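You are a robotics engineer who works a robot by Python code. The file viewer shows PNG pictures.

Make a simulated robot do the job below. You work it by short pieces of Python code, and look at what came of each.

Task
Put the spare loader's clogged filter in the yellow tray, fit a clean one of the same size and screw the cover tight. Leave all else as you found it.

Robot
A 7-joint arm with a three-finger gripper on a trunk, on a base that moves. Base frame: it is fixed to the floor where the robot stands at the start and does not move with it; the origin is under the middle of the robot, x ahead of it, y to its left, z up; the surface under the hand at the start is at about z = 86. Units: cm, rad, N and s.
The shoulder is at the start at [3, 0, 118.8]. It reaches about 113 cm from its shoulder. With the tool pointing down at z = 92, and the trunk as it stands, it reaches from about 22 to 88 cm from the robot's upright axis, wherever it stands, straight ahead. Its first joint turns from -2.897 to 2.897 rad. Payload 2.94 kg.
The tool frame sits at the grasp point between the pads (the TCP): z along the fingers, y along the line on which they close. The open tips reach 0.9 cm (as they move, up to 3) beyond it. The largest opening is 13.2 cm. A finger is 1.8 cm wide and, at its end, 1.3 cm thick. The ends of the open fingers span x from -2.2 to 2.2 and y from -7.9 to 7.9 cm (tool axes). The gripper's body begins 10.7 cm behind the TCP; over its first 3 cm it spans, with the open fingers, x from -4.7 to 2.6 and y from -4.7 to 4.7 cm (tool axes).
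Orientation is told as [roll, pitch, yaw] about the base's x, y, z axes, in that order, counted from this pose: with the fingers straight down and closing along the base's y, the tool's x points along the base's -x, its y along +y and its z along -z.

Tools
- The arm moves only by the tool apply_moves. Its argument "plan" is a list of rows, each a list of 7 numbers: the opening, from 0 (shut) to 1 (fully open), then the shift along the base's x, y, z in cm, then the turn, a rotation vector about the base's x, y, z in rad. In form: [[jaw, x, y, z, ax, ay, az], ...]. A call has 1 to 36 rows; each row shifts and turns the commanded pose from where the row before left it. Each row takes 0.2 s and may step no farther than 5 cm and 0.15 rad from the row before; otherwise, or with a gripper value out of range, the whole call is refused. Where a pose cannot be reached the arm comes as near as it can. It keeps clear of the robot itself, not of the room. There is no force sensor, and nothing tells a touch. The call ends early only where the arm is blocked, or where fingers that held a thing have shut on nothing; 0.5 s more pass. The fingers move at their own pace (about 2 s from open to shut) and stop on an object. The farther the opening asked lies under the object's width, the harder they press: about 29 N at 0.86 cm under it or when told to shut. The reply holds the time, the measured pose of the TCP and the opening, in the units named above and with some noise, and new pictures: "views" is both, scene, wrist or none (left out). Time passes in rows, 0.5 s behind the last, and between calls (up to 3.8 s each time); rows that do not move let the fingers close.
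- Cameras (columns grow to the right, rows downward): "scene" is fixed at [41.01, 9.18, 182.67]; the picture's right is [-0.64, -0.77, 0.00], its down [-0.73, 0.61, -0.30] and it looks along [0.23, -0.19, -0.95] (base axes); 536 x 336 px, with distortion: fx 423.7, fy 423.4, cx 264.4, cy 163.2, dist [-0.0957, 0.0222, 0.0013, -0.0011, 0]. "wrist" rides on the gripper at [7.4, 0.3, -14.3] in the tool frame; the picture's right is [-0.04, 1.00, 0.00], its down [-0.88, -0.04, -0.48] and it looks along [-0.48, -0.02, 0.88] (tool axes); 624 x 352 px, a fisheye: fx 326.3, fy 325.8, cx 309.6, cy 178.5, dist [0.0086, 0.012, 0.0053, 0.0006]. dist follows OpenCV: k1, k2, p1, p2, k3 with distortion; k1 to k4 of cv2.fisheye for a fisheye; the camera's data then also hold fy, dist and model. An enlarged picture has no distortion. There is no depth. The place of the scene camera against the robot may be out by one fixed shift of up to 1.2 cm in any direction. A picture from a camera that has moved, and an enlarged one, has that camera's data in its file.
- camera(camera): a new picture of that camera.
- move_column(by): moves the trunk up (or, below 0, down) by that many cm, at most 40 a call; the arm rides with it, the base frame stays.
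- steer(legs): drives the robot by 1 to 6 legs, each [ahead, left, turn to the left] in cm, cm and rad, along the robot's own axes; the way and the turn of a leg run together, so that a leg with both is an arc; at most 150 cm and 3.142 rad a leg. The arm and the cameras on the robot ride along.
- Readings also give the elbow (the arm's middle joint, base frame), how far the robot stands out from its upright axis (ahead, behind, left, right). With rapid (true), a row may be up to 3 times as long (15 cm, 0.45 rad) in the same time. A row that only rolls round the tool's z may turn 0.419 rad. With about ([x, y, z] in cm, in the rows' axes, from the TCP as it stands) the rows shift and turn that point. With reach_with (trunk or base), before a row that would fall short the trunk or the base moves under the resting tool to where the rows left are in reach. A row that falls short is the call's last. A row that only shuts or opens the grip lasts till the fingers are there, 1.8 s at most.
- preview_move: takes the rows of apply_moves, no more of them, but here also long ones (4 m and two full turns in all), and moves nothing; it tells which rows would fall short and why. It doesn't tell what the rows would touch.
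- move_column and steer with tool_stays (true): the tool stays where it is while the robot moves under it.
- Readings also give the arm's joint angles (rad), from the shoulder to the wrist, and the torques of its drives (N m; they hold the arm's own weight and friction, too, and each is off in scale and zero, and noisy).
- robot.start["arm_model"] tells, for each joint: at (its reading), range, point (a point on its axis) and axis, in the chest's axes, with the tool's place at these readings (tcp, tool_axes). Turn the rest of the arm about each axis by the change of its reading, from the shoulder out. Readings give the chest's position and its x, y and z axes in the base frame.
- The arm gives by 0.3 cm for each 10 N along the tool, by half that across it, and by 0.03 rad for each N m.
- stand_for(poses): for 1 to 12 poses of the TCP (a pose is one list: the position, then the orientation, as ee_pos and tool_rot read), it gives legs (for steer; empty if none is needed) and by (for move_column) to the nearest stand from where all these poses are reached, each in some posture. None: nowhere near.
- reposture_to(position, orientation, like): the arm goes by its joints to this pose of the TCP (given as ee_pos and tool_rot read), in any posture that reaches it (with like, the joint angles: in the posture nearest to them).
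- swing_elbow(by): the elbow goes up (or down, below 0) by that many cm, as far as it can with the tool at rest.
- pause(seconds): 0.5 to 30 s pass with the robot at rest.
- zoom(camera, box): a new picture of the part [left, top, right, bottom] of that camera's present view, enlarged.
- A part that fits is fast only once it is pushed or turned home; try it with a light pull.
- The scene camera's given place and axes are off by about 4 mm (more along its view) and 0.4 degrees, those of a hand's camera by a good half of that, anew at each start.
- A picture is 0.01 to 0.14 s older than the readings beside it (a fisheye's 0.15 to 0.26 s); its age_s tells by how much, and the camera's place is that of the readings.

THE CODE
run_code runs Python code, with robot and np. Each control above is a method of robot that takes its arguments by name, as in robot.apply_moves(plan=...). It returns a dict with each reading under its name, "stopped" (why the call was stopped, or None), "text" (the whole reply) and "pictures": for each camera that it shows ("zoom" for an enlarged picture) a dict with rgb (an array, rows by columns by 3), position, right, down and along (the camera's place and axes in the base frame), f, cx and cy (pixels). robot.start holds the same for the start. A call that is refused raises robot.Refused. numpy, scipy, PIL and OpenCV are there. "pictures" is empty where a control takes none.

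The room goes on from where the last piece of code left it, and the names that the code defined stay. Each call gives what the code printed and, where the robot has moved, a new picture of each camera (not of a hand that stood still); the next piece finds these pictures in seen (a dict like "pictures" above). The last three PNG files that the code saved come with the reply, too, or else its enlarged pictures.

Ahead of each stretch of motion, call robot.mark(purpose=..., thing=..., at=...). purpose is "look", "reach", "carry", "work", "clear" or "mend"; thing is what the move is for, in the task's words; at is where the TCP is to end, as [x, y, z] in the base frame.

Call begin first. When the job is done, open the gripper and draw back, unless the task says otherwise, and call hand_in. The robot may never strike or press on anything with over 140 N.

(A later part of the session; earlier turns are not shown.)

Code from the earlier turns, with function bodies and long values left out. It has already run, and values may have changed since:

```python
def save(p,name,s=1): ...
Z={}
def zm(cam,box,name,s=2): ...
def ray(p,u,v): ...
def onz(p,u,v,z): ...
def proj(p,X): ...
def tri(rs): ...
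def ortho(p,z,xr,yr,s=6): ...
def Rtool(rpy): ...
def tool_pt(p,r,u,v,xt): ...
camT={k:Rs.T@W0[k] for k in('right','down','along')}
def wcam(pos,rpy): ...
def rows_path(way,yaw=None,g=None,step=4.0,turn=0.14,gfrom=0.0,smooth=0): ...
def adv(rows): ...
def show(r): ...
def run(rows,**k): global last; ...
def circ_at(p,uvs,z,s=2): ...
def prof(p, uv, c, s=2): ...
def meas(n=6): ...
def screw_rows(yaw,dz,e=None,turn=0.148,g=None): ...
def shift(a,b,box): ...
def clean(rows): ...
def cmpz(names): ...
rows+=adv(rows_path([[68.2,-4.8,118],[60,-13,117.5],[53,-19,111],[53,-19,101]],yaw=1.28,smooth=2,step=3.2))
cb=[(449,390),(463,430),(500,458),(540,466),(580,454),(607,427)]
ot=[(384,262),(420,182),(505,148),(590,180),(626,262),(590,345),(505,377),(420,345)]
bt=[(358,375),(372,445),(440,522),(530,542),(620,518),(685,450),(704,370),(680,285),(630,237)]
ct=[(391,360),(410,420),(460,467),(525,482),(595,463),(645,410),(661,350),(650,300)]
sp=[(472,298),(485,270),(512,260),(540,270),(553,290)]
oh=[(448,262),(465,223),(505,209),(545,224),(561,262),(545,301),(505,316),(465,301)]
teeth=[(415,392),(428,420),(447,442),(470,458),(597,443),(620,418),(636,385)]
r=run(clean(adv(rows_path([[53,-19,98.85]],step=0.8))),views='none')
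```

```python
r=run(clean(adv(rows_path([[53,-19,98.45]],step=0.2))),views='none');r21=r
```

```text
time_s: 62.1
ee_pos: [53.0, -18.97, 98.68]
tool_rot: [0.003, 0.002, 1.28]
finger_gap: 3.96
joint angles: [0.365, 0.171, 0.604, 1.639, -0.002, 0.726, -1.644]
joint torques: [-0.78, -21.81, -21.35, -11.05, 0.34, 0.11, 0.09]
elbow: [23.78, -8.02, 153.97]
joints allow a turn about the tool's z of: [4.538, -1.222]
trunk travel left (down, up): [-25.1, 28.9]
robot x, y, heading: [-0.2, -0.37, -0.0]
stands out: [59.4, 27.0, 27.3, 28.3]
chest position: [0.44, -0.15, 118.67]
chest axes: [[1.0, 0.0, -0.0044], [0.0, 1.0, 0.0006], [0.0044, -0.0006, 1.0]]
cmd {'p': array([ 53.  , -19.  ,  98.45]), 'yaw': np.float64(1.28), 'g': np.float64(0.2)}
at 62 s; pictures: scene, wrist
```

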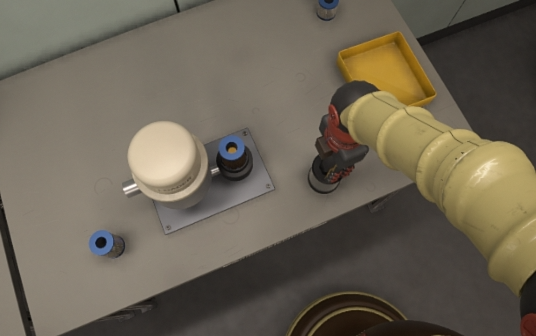

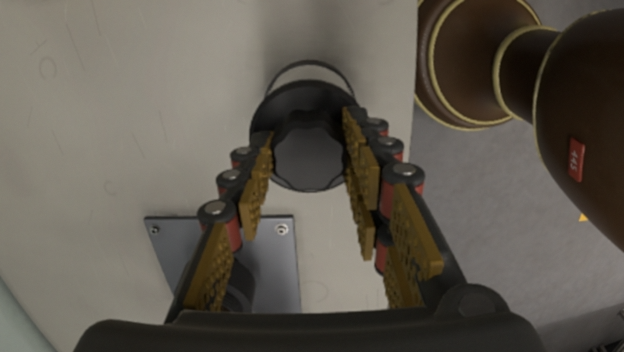

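```python
r=run(clean(adv(rows_path([[53,-19,98.05]],step=0.2))),views='none');r22=r
zm('scene',[290,140,370,210],'s22c',2);
```

```text
time_s: 62.8
ee_pos: [52.96, -18.88, 98.42]
tool_rot: [0.003, 0.002, 1.28]
finger_gap: 3.96
joint angles: [0.363, 0.173, 0.606, 1.639, -0.002, 0.723, -1.642]
joint torques: [-0.9, -18.63, -19.12, -10.78, 0.31, -0.29, 0.15]
elbow: [23.85, -8.07, 153.86]
joints allow a turn about the tool's z of: [4.538, -1.222]
trunk travel left (down, up): [-25.1, 28.9]
robot x, y, heading: [-0.2, -0.37, -0.0]
stands out: [59.3, 27.0, 27.3, 28.3]
chest position: [0.4, -0.13, 118.68]
chest axes: [[1.0, 0.0, -0.004], [0.0, 1.0, 0.0004], [0.004, -0.0004, 1.0]]
cmd {'p': array([ 53.  , -19.  ,  98.05]), 'yaw': np.float64(1.28), 'g': np.float64(0.2)}
at 63 s; pictures: scene, wrist, s22c.png
```

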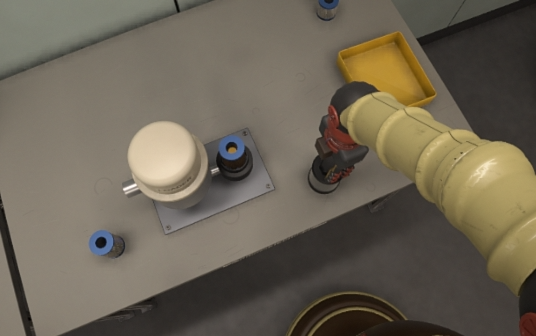

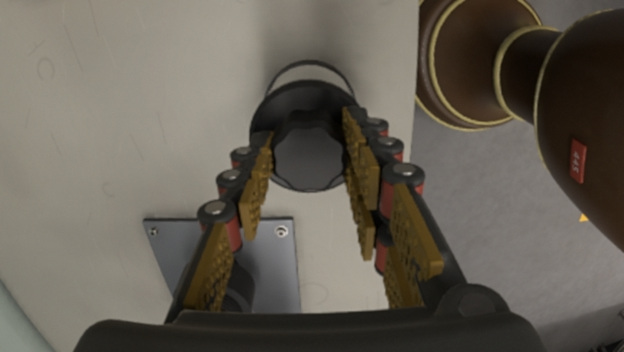

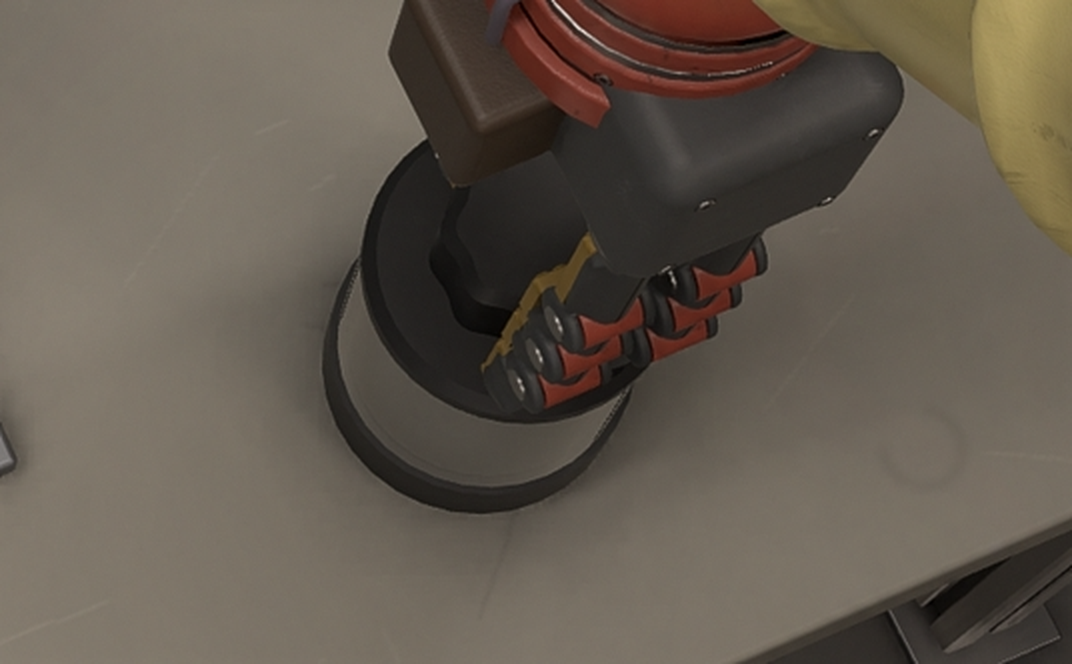

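```python
SB=np.array([0.4,-0.2,0])
def tray_(p,r,u,v):
    o,d=ray(p,u,v);R=Rtool(r['tool_rot']);return R.T@(o+SB-np.array(r['ee_pos'])),R.T@d
print(tri([tray_(Z['s22c'],r22,455/2,187/2),tray_(Z['zk'],robot.start,709/2,316/2)]))
print(tri([tray_(Z['s22c'],r22,480/2,125/2),tray_(Z['zk'],robot.start,752/2,274/2)]))
print(tri([tray_(Z['s22c'],r22,707/2,205/2),tray_(Z['zk'],robot.start,756/2,371/2)]))
print(tri([tray_(Z['s22c'],r22,668/2,270/2),tray_(Z['zk'],robot.start,708/2,413/2)]))
# dome: flat top's centre, and tray
for z in (112,113,114): print(z,onz(Z['z'],366/2,222/2,z))
T=np.array([onz(Z['zk'],u/2,v/2,90.4) for u,v in [(296,134),(517,57),(651,284),(417,374)]]);print(T,T.mean(0)+SB)
for z in (85.8,86.2): print(np.array([onz(Z['zk'],u/2,v/2,z) for u,v in [(499,97)]]))
print(robot.preview_move(plan=[[0.55,0,0,9,0,0,0],[0.55,15.3,14.3,0,0,0,0],[0.55,0,0,-7,0,0,0],[0.3,0,0,9,0,0,0],[0.3,-8,-41,0,0,0,0],[0.3,0,0,-15.5,0,0,0]])['text'])
```

```text
(array([ -4.587,   1.582, -11.889]), [0.07914436499087293, 0.07914436499087635])
(array([ -4.569,   1.567, -15.549]), [0.11002064310864633, 0.11002064310864404])
(array([ -1.693,   4.723, -16.013]), [0.014646800351617821, 0.014646800351614576])
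(array([ -1.677,   4.726, -11.919]), [0.0038779147795016894, 0.0038779147795058814])
112 [ 71.769   7.509 112.   ]
113 [ 71.334   7.532 113.   ]
114 [ 70.899   7.556 114.   ]
[[ 73.942 -42.687  90.4  ]
 [ 68.361 -59.319  90.4  ]
 [ 49.643 -53.369  90.4  ]
 [ 55.142 -36.325  90.4  ]] [ 62.172 -48.125  90.4  ]
[[ 68.12 -59.18  85.8 ]]
[[ 68.008 -58.898  86.2  ]]
every row is in reach
at 63 s; pictures: scene, wrist
```

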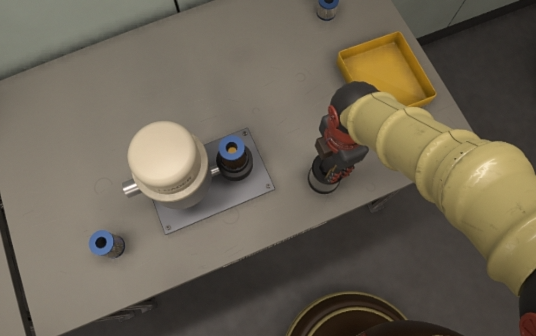

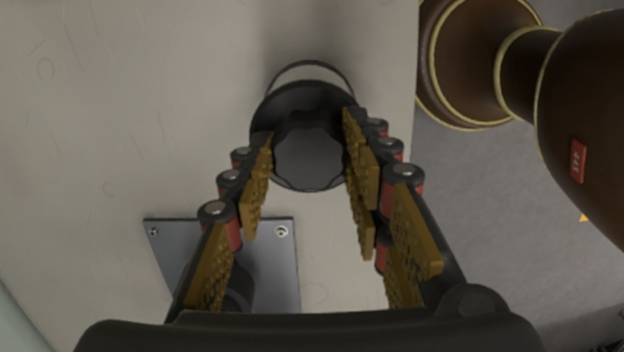

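```python
robot.mark(purpose='clear',thing='the cover',at=[53,-19,103])
r=run(adv([[0.57,0,0,0,0,0,0]]),views='none')
robot.mark(purpose='reach',thing='the clogged filter',at=[68.25,-4.66,100.0])
rows=adv(rows_path([[53,-19,104],[61,-12,107],[68.34,-4.68,107],[68.34,-4.68,102]],smooth=2,step=3.0))
rows+=adv(rows_path([[68.34,-4.68,99.8]],step=1.1))
r=run(clean(rows),views='none');r23=r
zm('wrist',[220,40,400,220],'w23h',1.5);
zm('scene',[190,110,275,195],'s23h',2);
```

```text
time_s: 64.0
ee_pos: [52.88, -19.01, 98.29]
tool_rot: [0.003, 0.002, 1.28]
finger_gap: 7.48
joint angles: [0.365, 0.175, 0.607, 1.639, -0.002, 0.717, -1.644]
joint torques: [-1.22, -20.14, -20.91, -11.04, 0.26, 0.25, 0.17]
elbow: [24.14, -8.02, 153.49]
joints allow a turn about the tool's z of: [4.538, -1.222]
trunk travel left (down, up): [-25.1, 28.9]
robot x, y, heading: [-0.2, -0.37, -0.0]
stands out: [59.3, 27.0, 27.3, 28.3]
chest position: [0.42, -0.14, 118.67]
chest axes: [[1.0, 0.0, -0.0042], [0.0, 1.0, 0.0005], [0.0042, -0.0005, 1.0]]
cmd {'p': array([ 53.  , -19.  ,  98.05]), 'yaw': np.float64(1.28), 'g': np.float64(0.57)}
time_s: 68.0
ee_pos: [68.17, -4.59, 100.06]
tool_rot: [0.003, 0.004, 1.28]
finger_gap: 7.48
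joint angles: [0.072, 0.433, 0.478, 1.321, -0.002, 0.906, -1.353]
joint torques: [-0.51, -27.3, -23.01, -12.03, 0.41, 0.14, 0.11]
elbow: [32.37, -1.87, 149.53]
joints allow a turn about the tool's z of: [4.363, -1.571]
trunk travel left (down, up): [-25.1, 28.9]
robot x, y, heading: [-0.2, -0.37, -0.0]
stands out: [74.0, 27.0, 27.5, 27.0]
chest position: [0.71, 0.13, 118.59]
chest axes: [[1.0, 0.0, -0.0056], [0.0, 1.0, -0.0005], [0.0056, 0.0005, 1.0]]
cmd {'p': array([68.34, -4.68, 99.8 ]), 'yaw': np.float64(1.28), 'g': np.float64(0.57)}
at 68 s; pictures: scene, wrist, w23h.png, s23h.png
```

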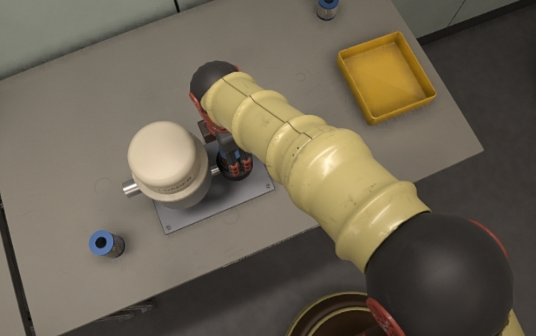

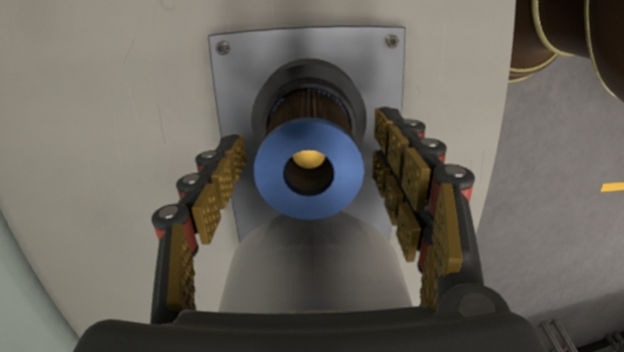

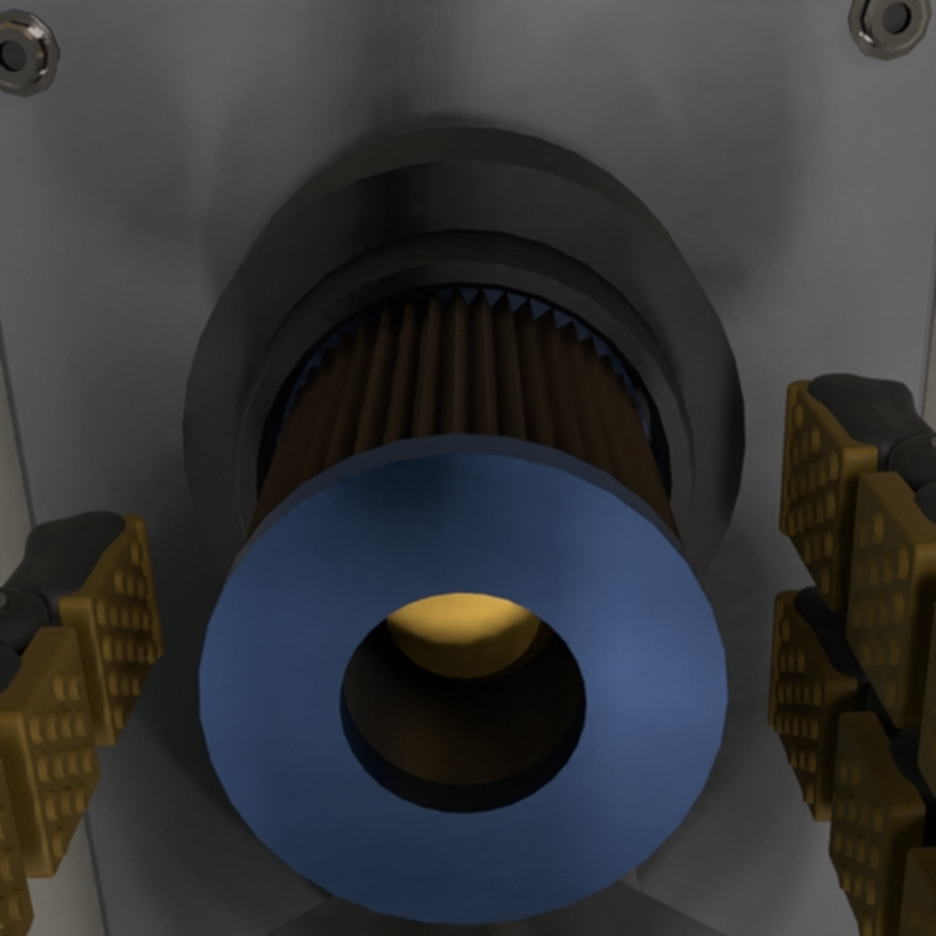

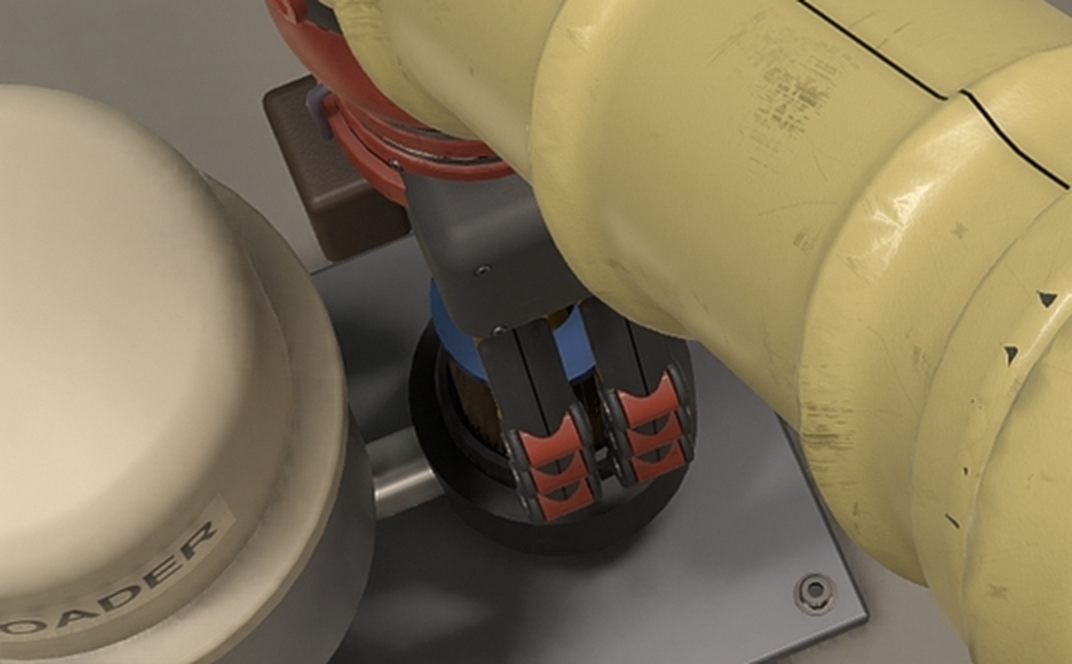

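```python
r=run(adv([[0.3,0,0,0,0,0,0]]),views='none');r24=r
zm('wrist',[220,50,400,230],'w24h',1.5);
robot.mark(purpose='work',thing='the clogged filter',at=[68.25,-4.66,107.5])
r=run(clean(adv(rows_path([[68.34,-4.68,101.2]],step=0.5))),views='none');r25=r
zm('wrist',[220,50,400,230],'w25h',1.5);
```

```text
time_s: 69.4
ee_pos: [68.2, -4.6, 100.03]
tool_rot: [0.005, 0.004, 1.28]
finger_gap: 5.14
joint angles: [0.072, 0.436, 0.476, 1.319, -0.003, 0.908, -1.351]
joint torques: [-0.99, -26.78, -22.9, -12.09, 0.35, 0.19, 0.14]
elbow: [32.5, -2.11, 149.32]
joints allow a turn about the tool's z of: [4.363, -1.571]
trunk travel left (down, up): [-25.1, 28.9]
robot x, y, heading: [-0.2, -0.37, -0.0]
stands out: [73.7, 27.0, 27.5, 27.0]
chest position: [0.7, 0.12, 118.59]
chest axes: [[1.0, 0.0, -0.0056], [0.0, 1.0, -0.0005], [0.0056, 0.0005, 1.0]]
cmd {'p': array([68.34, -4.68, 99.8 ]), 'yaw': np.float64(1.28), 'g': np.float64(0.3)}
time_s: 70.6
ee_pos: [68.14, -4.7, 101.41]
tool_rot: [0.002, 0.005, 1.281]
finger_gap: 5.14
joint angles: [0.07, 0.422, 0.468, 1.321, -0.005, 0.929, -1.349]
joint torques: [-1.48, -27.81, -23.11, -12.0, 0.59, 0.34, 0.17]
elbow: [32.07, -1.95, 150.07]
joints allow a turn about the tool's z of: [4.363, -1.571]
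trunk travel left (down, up): [-25.1, 28.9]
robot x, y, heading: [-0.2, -0.37, -0.0]
stands out: [73.6, 27.0, 27.5, 27.0]
chest position: [0.73, 0.1, 118.59]
chest axes: [[1.0, 0.0, -0.0058], [0.0, 1.0, -0.0003], [0.0058, 0.0003, 1.0]]
cmd {'p': array([ 68.34,  -4.68, 101.2 ]), 'yaw': np.float64(1.28), 'g': np.float64(0.3)}
at 71 s; pictures: scene, wrist, w24h.png, w25h.png
```

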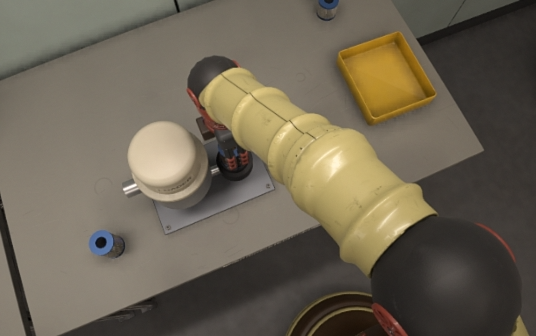

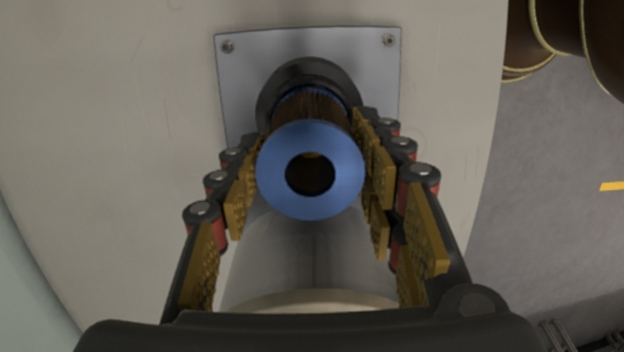

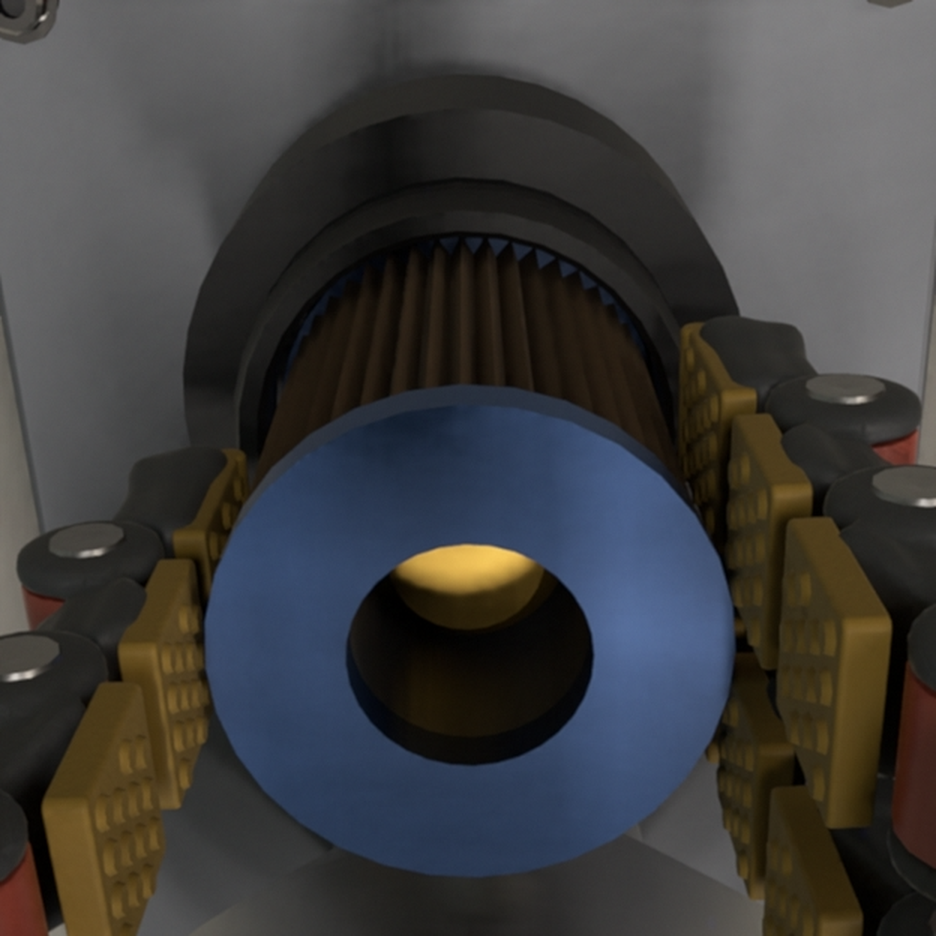

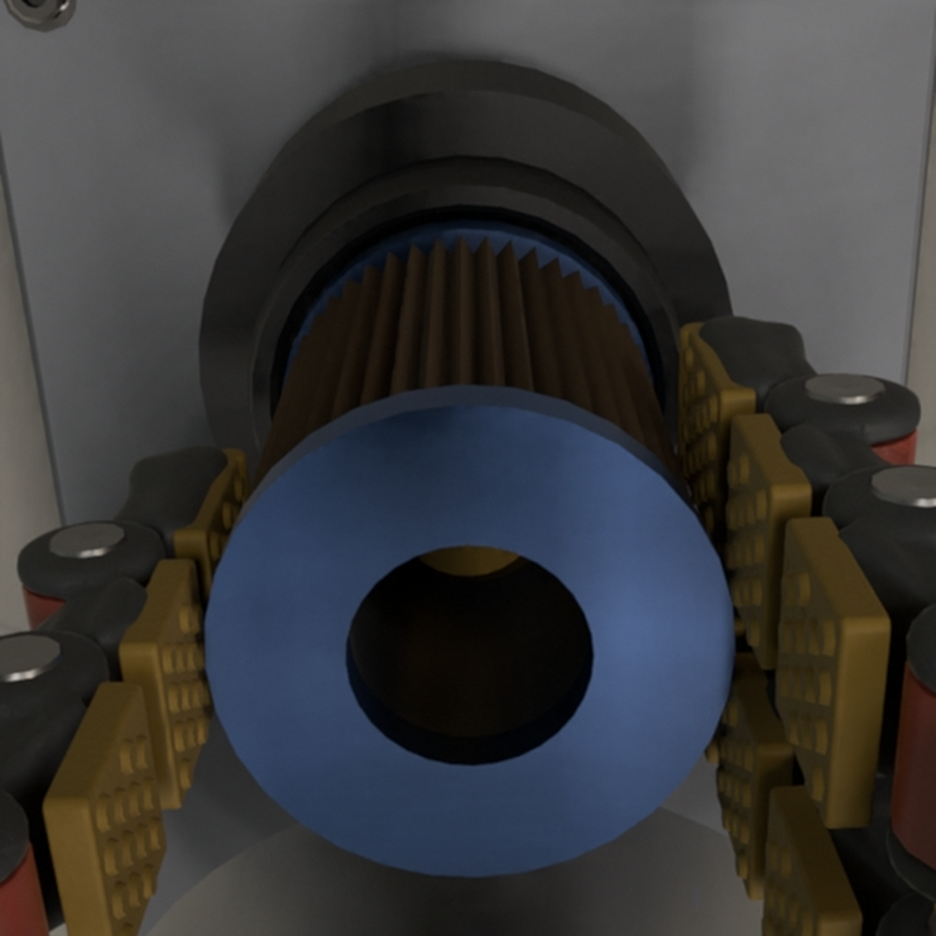

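```python
robot.mark(purpose='carry',thing='the clogged filter',at=[61.5,-47.3,93.3])
rows=adv(rows_path([[68.34,-4.68,106]],step=1.7))
rows+=adv(rows_path([[68.34,-4.8,108.5],[65,-26,107.5],[61.5,-47.3,103.5],[61.5,-47.3,95.5]],smooth=2,step=3.8))
rows+=adv(rows_path([[61.5,-47.3,93.3]],step=0.8))
r=run(clean(rows),views='none');r26=r
zm('scene',[195,120,275,190],'s26h',2);
zm('scene',[335,25,445,125],'s26t',2);
```

```text
time_s: 75.5
ee_pos: [61.42, -47.31, 93.52]
tool_rot: [0.004, 0.004, 1.281]
finger_gap: 5.14
joint angles: [0.681, 0.77, 0.379, 1.004, -0.003, 0.984, -1.96]
joint torques: [-1.32, -34.08, -24.77, -12.61, 0.22, 0.1, 0.16]
elbow: [32.35, -23.85, 140.26]
joints allow a turn about the tool's z of: [4.887, -1.047]
trunk travel left (down, up): [-25.1, 28.9]
robot x, y, heading: [-0.2, -0.37, -0.0]
stands out: [68.0, 27.0, 27.0, 56.6]
chest position: [0.56, -0.17, 118.58]
chest axes: [[1.0, 0.0, -0.0054], [0.0, 1.0, 0.003], [0.0054, -0.003, 1.0]]
cmd {'p': array([ 61.5, -47.3,  93.3]), 'yaw': np.float64(1.28), 'g': np.float64(0.3)}
at 76 s; pictures: scene, wrist, s26h.png, s26t.png
```

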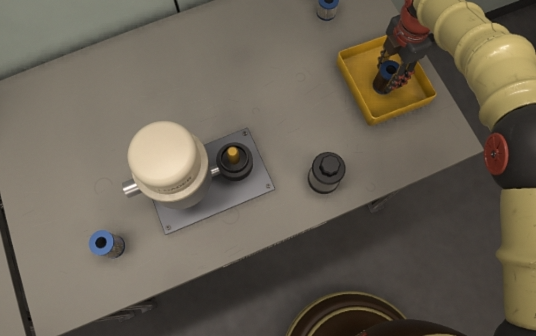

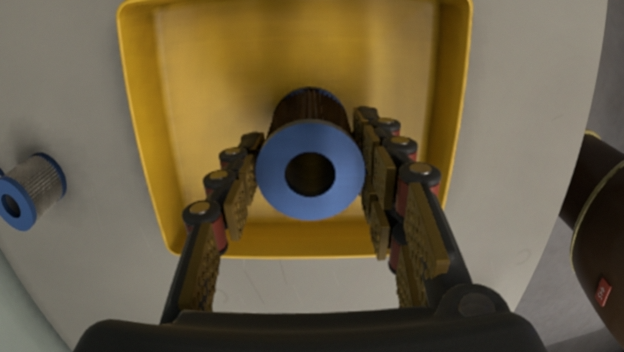

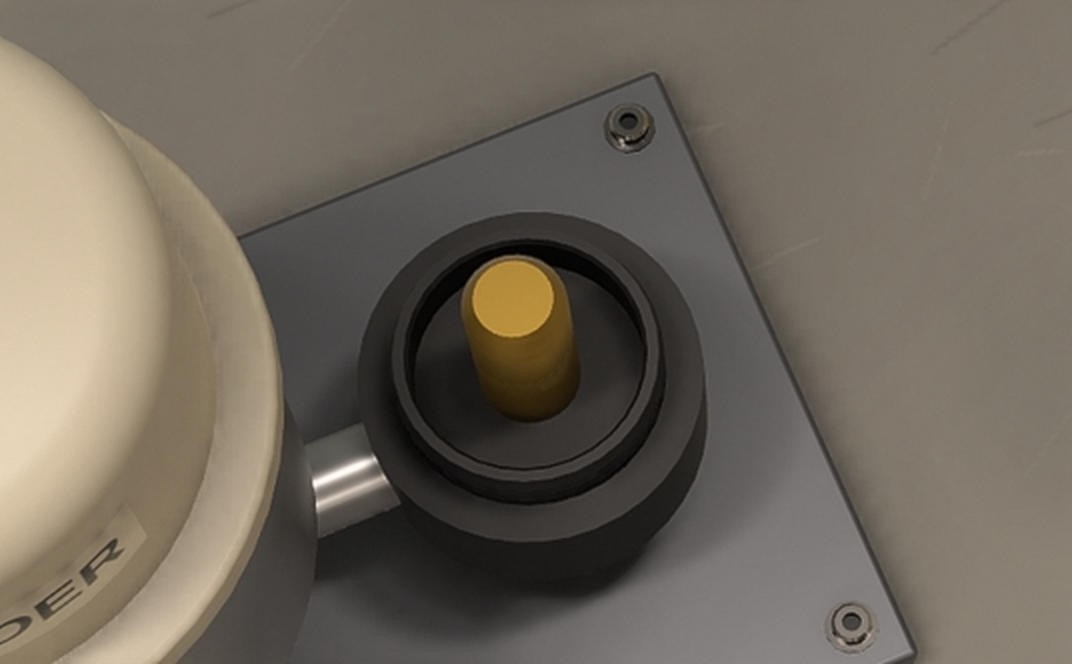

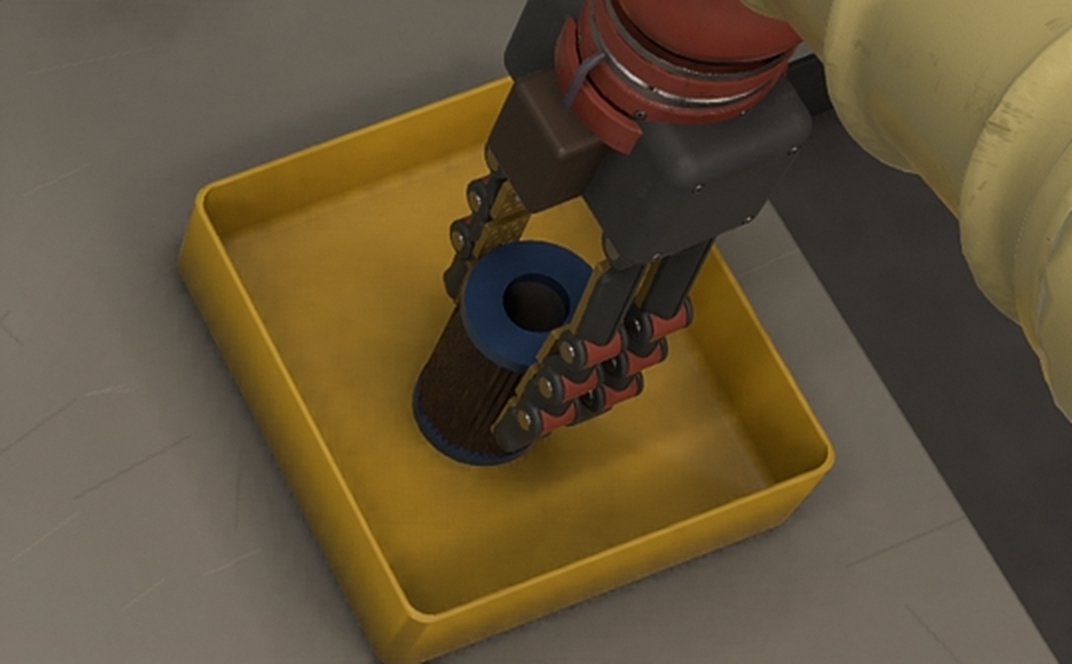

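```python
ob=[(414,405),(422,432),(445,455),(480,465),(510,460),(525,452)]
ot2=[(463,298),(480,260),(525,241),(570,250),(480,340),(520,361)]
for z in (85.5,86,86.5): print('old bot',z,circ_at(Z['s26t'],ob,z))
for z in (93.5,94,94.5): print('old top',z,circ_at(Z['s26t'],ot2,z))
r=run(clean(adv(rows_path([[61.5,-47.3,92.9]],step=0.2))),views='none');r27=r
zm('wrist',[0,140,90,240],'w27b',1.5);
print(robot.preview_move(plan=[[0.57,0,0,12,0,0,0],[0.57,-8,30,3,0,0,0],[0.57,1,30,0,0,0,0],[0.57,16.9,16,-7,0,0,0],[0.57,0,0,-8,0,0,0]])['text'])
print('A', tri([ray(Z['za'],417/2,310/2),ray(Z['w16a'],688/1.5,492/1.5)]))
sb=[(482,385),(495,410),(528,422),(560,412),(580,378)]
print('spigot base',circ_at(Z['s26h'],sb,92.2))
ci=[(405,355),(440,275),(527,238),(610,272),(648,355),(610,437),(527,469),(440,435)]
print('collar in',circ_at(Z['s26h'],ci,93.85))
```

```text
old bot 85.5 [ 61.071 -47.316   2.589   0.017]
old bot 86 [ 60.967 -47.026   2.576   0.017]
old bot 86.5 [ 60.864 -46.735   2.563   0.016]
old top 93.5 [ 61.184 -47.348   2.632   0.047]
old top 94 [ 61.071 -47.032   2.618   0.046]
old top 94.5 [ 60.958 -46.715   2.603   0.046]
time_s: 76.2
ee_pos: [61.51, -47.36, 93.44]
tool_rot: [0.004, 0.004, 1.281]
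finger_gap: 5.14
joint angles: [0.681, 0.775, 0.379, 1.0, -0.003, 0.984, -1.96]
joint torques: [-0.58, -29.42, -21.81, -10.92, 0.25, 0.08, 0.14]
elbow: [32.48, -23.75, 139.96]
joints allow a turn about the tool's z of: [4.887, -1.047]
trunk travel left (down, up): [-25.1, 28.9]
robot x, y, heading: [-0.2, -0.37, -0.0]
stands out: [68.0, 27.0, 27.0, 56.6]
chest position: [0.53, -0.29, 118.72]
chest axes: [[1.0, 0.0, -0.0048], [0.0, 1.0, 0.0026], [0.0048, -0.0026, 1.0]]
cmd {'p': array([ 61.5, -47.3,  92.9]), 'yaw': np.float64(1.28), 'g': np.float64(0.3)}
every row is in reach
A (array([70.523, 28.903, 93.674]), [0.5626770375306094, 0.5626770375306179])
spigot base [67.86  -4.435  1.179  0.01 ]
collar in [67.847 -4.452  2.829  0.024]
at 76 s; pictures: scene, wrist, w27b.png
```

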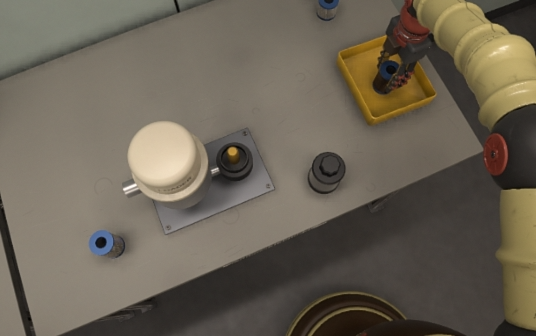

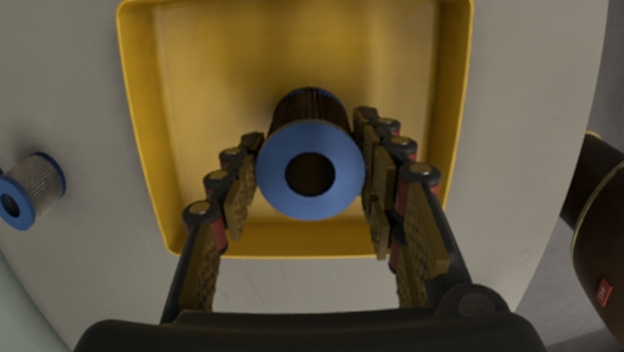

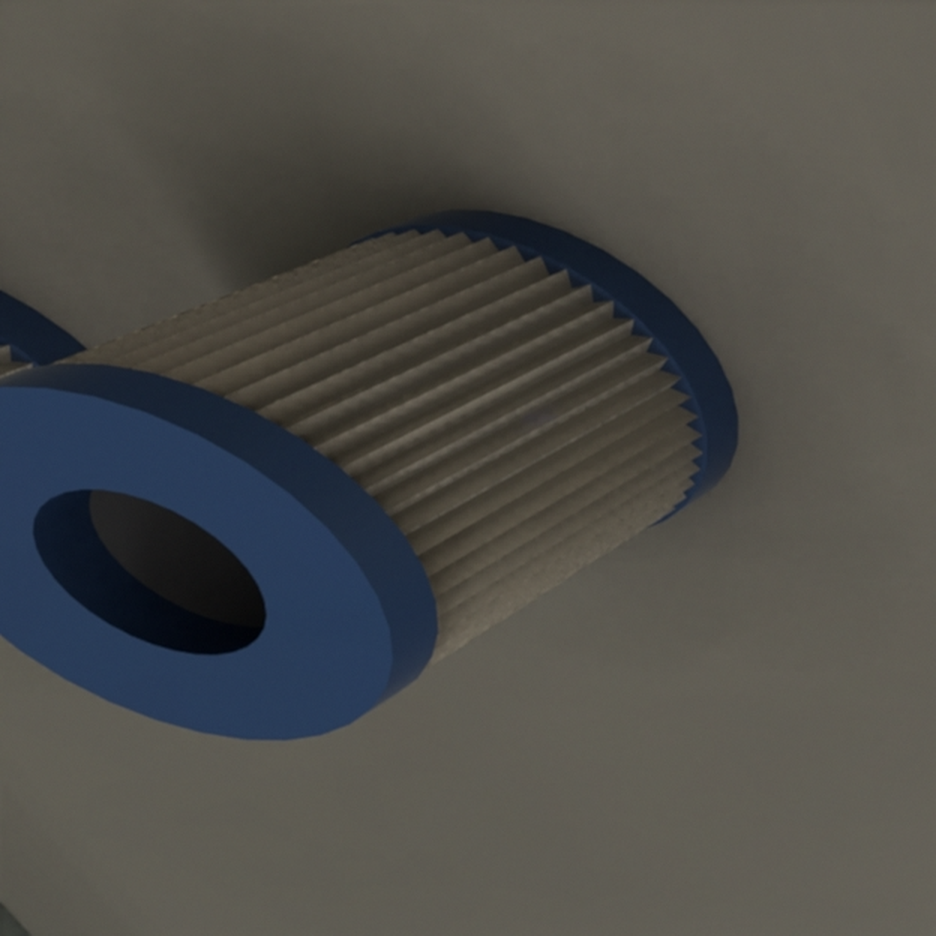

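```python
robot.mark(purpose='clear',thing='the clogged filter',at=[61.5,-47.3,100])
r=run(adv([[0.6,0,0,0,0,0,0]]),views='none')
robot.mark(purpose='reach',thing='the clean filter of the same size',at=[71.55,28.8,93.0])
rows=adv(rows_path([[61.5,-47.3,97]],step=2.1))
rows+=adv(rows_path([[61.5,-47.3,101.5],[55.5,-22,106],[53.5,8,105],[59,25,102.5],[71.6,28.7,101],[71.6,28.7,97.8]],smooth=3,step=4.5))
r=run(clean(rows),views='none')
r28=robot.pause(seconds=0.5);print(r28['ee_pos'],r28['tool_rot'])
zm('wrist',[220,40,400,220],'w28h',1.5);
zm('scene',[335,25,445,125],'s28t',2);
```

```text
time_s: 77.4
ee_pos: [61.31, -47.14, 93.16]
tool_rot: [0.003, 0.001, 1.281]
finger_gap: 7.89
joint angles: [0.681, 0.777, 0.38, 1.002, -0.003, 0.981, -1.96]
joint torques: [-0.86, -33.1, -25.1, -12.89, 0.27, 0.27, 0.15]
elbow: [32.47, -23.65, 139.9]
joints allow a turn about the tool's z of: [4.887, -1.047]
trunk travel left (down, up): [-25.1, 28.9]
robot x, y, heading: [-0.2, -0.37, -0.0]
stands out: [68.0, 27.0, 27.0, 56.6]
chest position: [0.58, -0.34, 118.71]
chest axes: [[1.0, 0.0, -0.0052], [0.0, 1.0, 0.0029], [0.0052, -0.0029, 1.0]]
cmd {'p': array([ 61.5, -47.3,  92.9]), 'yaw': np.float64(1.28), 'g': np.float64(0.6)}
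time_s: 83.2
ee_pos: [71.6, 28.71, 98.0]
tool_rot: [0.001, 0.001, 1.281]
finger_gap: 7.89
joint angles: [-0.396, 0.698, 0.372, 1.037, 0.0, 1.03, -0.885]
joint torques: [-1.0, -32.44, -24.62, -12.9, 0.3, 0.08, 0.18]
elbow: [36.29, 13.79, 142.8]
joints allow a turn about the tool's z of: [3.84, -2.094]
trunk travel left (down, up): [-25.1, 28.9]
robot x, y, heading: [-0.2, -0.37, -0.0]
stands out: [77.7, 27.0, 34.5, 27.0]
chest position: [0.65, 0.33, 118.71]
chest axes: [[1.0, 0.0, -0.006], [0.0, 1.0, -0.0031], [0.006, 0.0031, 1.0]]
cmd {'p': array([71.6, 28.7, 97.8]), 'yaw': np.float64(1.28), 'g': np.float64(0.6)}
[71.62, 28.67, 97.97] [0.001, 0.001, 1.281]
at 84 s; pictures: scene, wrist, w28h.png, s28t.png
```

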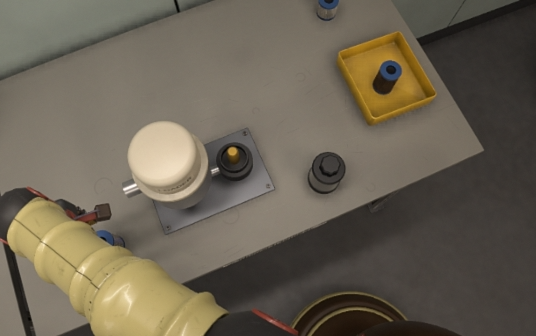

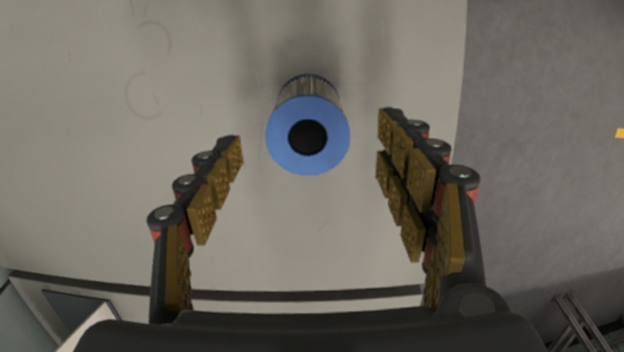

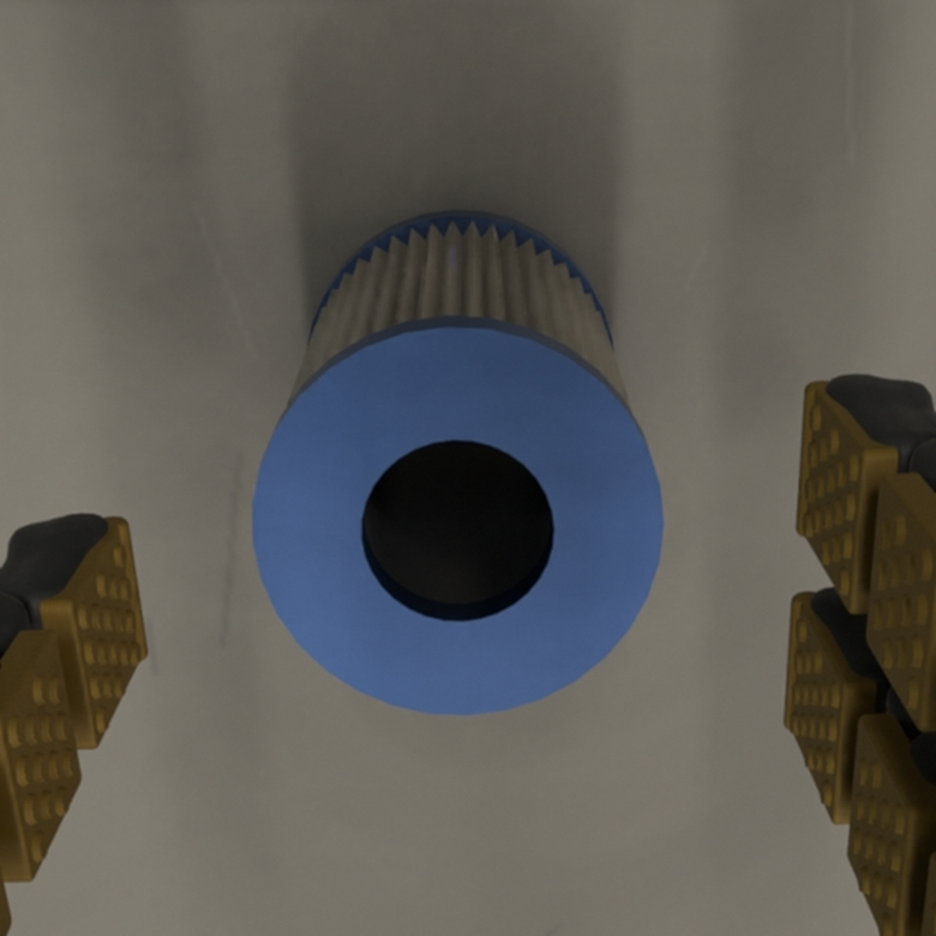

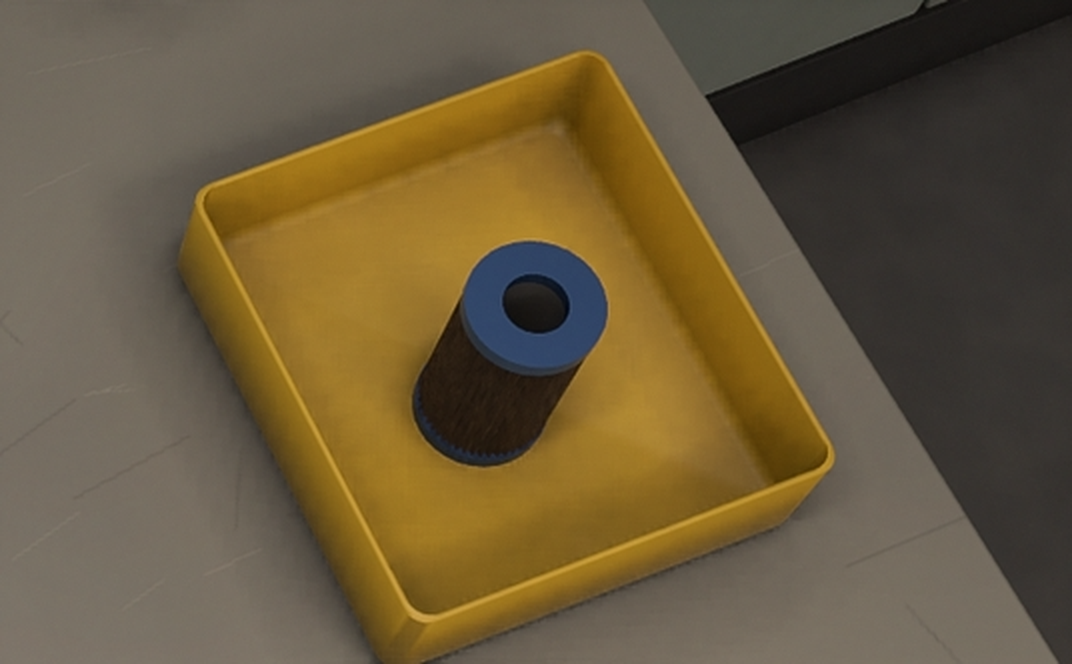

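```python
def tcam(p,r=None):
    q=dict(p)
    for k in('right','down','along','position'):q[k]=camT[k]
    return q
def circT(p,uvs,R,s=1.5):
    q=tcam(p);a=circ_at(q,uvs,0,s);z=camT['position'][2]*(1-R/a[2]);c=circ_at(q,uvs,z,s);return np.array([c[0],c[1],z,c[3]])
o24=[(206,635),(270,480),(470,405),(660,475),(734,640),(665,800),(470,876),(280,800)]
o23=[(199,685),(265,528),(463,454),(655,525),(727,690),(655,850),(465,923),(270,845)]
a28=[(253,520),(308,388),(458,327),(605,385),(663,520),(605,657),(458,715),(310,655)]
print('old held',circT(Z['w24h'],o24,2.64));print('old free',circT(Z['w23h'],o23,2.64));print('A',circT(Z['w28h'],a28,2.64))
print('A bottom',circT(Z['w28h'],[(310,335),(335,275),(390,228),(460,210),(530,228),(585,278),(612,340)],2.64))
print('old bottom',circT(Z['w25h'],[(292,350),(325,290),(390,240),(465,222),(545,240),(610,292),(645,355)],2.64))
```

```text
old held [ 0.112 -0.035 -0.564  0.02 ]
old free [ 0.197 -0.102 -0.625  0.014]
A [ 0.107 -0.172  4.338  0.006]
A bottom [ 0.061 -0.165 12.185  0.013]
old bottom [-0.011 -0.051  7.419  0.013]
at 84 s; pictures: none, as the robot has not moved
```

```python
rows=adv(rows_path([[71.63,28.63,92.88]],step=1.7))
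rows+=adv([[0.3,0,0,0,0,0,0]])
r=run(clean(rows),views='none');r29=r
zm('wrist',[220,50,400,230],'w29h',1.5);
```

```text
time_s: 86.6
ee_pos: [71.74, 28.76, 93.17]
tool_rot: [0.003, 0.003, 1.281]
finger_gap: 5.14
joint angles: [-0.396, 0.75, 0.396, 1.026, -0.002, 0.967, -0.883]
joint torques: [-1.03, -33.45, -24.64, -12.3, 0.34, 0.09, 0.17]
elbow: [37.5, 14.17, 140.67]
joints allow a turn about the tool's z of: [3.84, -2.094]
trunk travel left (down, up): [-25.1, 28.9]
robot x, y, heading: [-0.2, -0.37, -0.0]
stands out: [77.9, 27.0, 34.6, 27.0]
chest position: [0.67, 0.35, 118.71]
chest axes: [[1.0, 0.0, -0.0061], [0.0, 1.0, -0.0033], [0.0061, 0.0033, 1.0]]
cmd {'p': array([71.63, 28.63, 92.88]), 'yaw': np.float64(1.28), 'g': np.float64(0.3)}
at 87 s; pictures: scene, wrist, w29h.png
```

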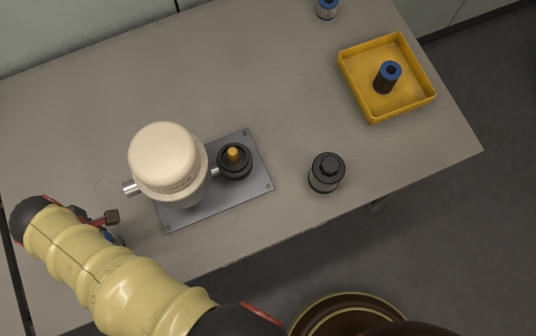

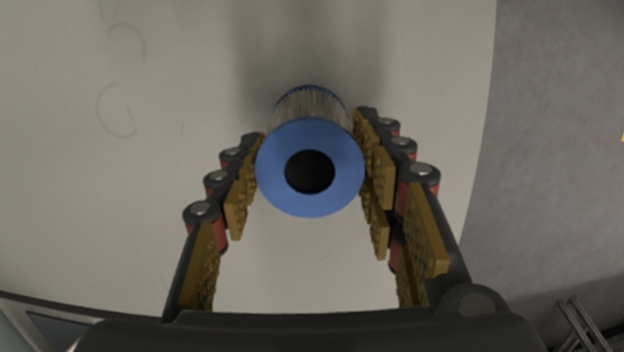

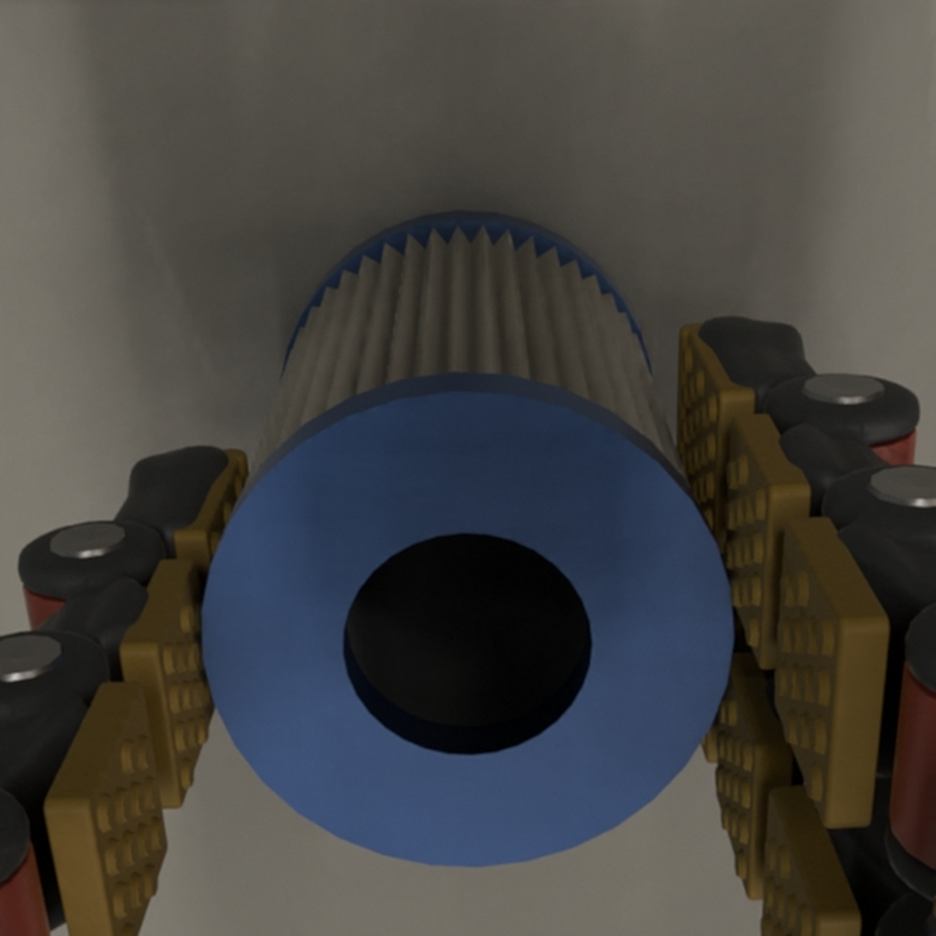

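```python
a29=[(203,625),(268,467),(468,391),(660,462),(733,630),(665,790),(468,867),(275,790)]
print('A held',circT(Z['w29h'],a29,2.64),circT(Z['w29h'],[(285,362),(320,285),(390,230),(467,211),(545,230),(612,285),(650,368)],2.64))
robot.mark(purpose='carry',thing='the clean filter',at=[68.25,-4.53,100.0])
rows=adv(rows_path([[71.63,28.63,95]],step=2.2))
rows+=adv(rows_path([[71.3,28.63,100],[59,25,105],[53.5,9,108],[57.5,-4.5,109],[68.37,-4.57,109],[68.37,-4.57,106.2]],smooth=3,step=3.8))
r=run(clean(rows),views='none')
r30=robot.pause(seconds=0.5);print(r30['ee_pos'],r30['tool_rot'],r30['joint torques'])
zm('wrist',[220,20,400,200],'w30h',1.5);
zm('scene',[195,120,275,190],'s30h',2);
```

```text
A held [ 0.252 -0.048 -0.599  0.017] [ 0.149 -0.053  7.31   0.017]
time_s: 91.1
ee_pos: [68.41, -4.46, 106.49]
tool_rot: [0.001, 0.0, 1.283]
finger_gap: 5.14
joint angles: [0.072, 0.382, 0.433, 1.309, 0.0, 1.012, -1.353]
joint torques: [-0.8, -26.92, -23.26, -12.66, 0.33, 0.07, 0.12]
elbow: [30.32, -1.97, 152.08]
joints allow a turn about the tool's z of: [4.363, -1.571]
trunk travel left (down, up): [-25.1, 28.9]
robot x, y, heading: [-0.2, -0.37, -0.0]
stands out: [73.5, 27.0, 27.5, 27.0]
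chest position: [0.66, 0.1, 118.67]
chest axes: [[1.0, 0.0, -0.0056], [0.0, 1.0, -0.0006], [0.0056, 0.0006, 1.0]]
cmd {'p': array([ 68.37,  -4.57, 106.2 ]), 'yaw': np.float64(1.28), 'g': np.float64(0.3)}
[68.41, -4.46, 106.48] [0.001, 0.0, 1.283] [-0.83, -26.69, -23.45, -13.06, 0.33, 0.18, 0.13]
at 92 s; pictures: scene, wrist, w30h.png, s30h.png
```

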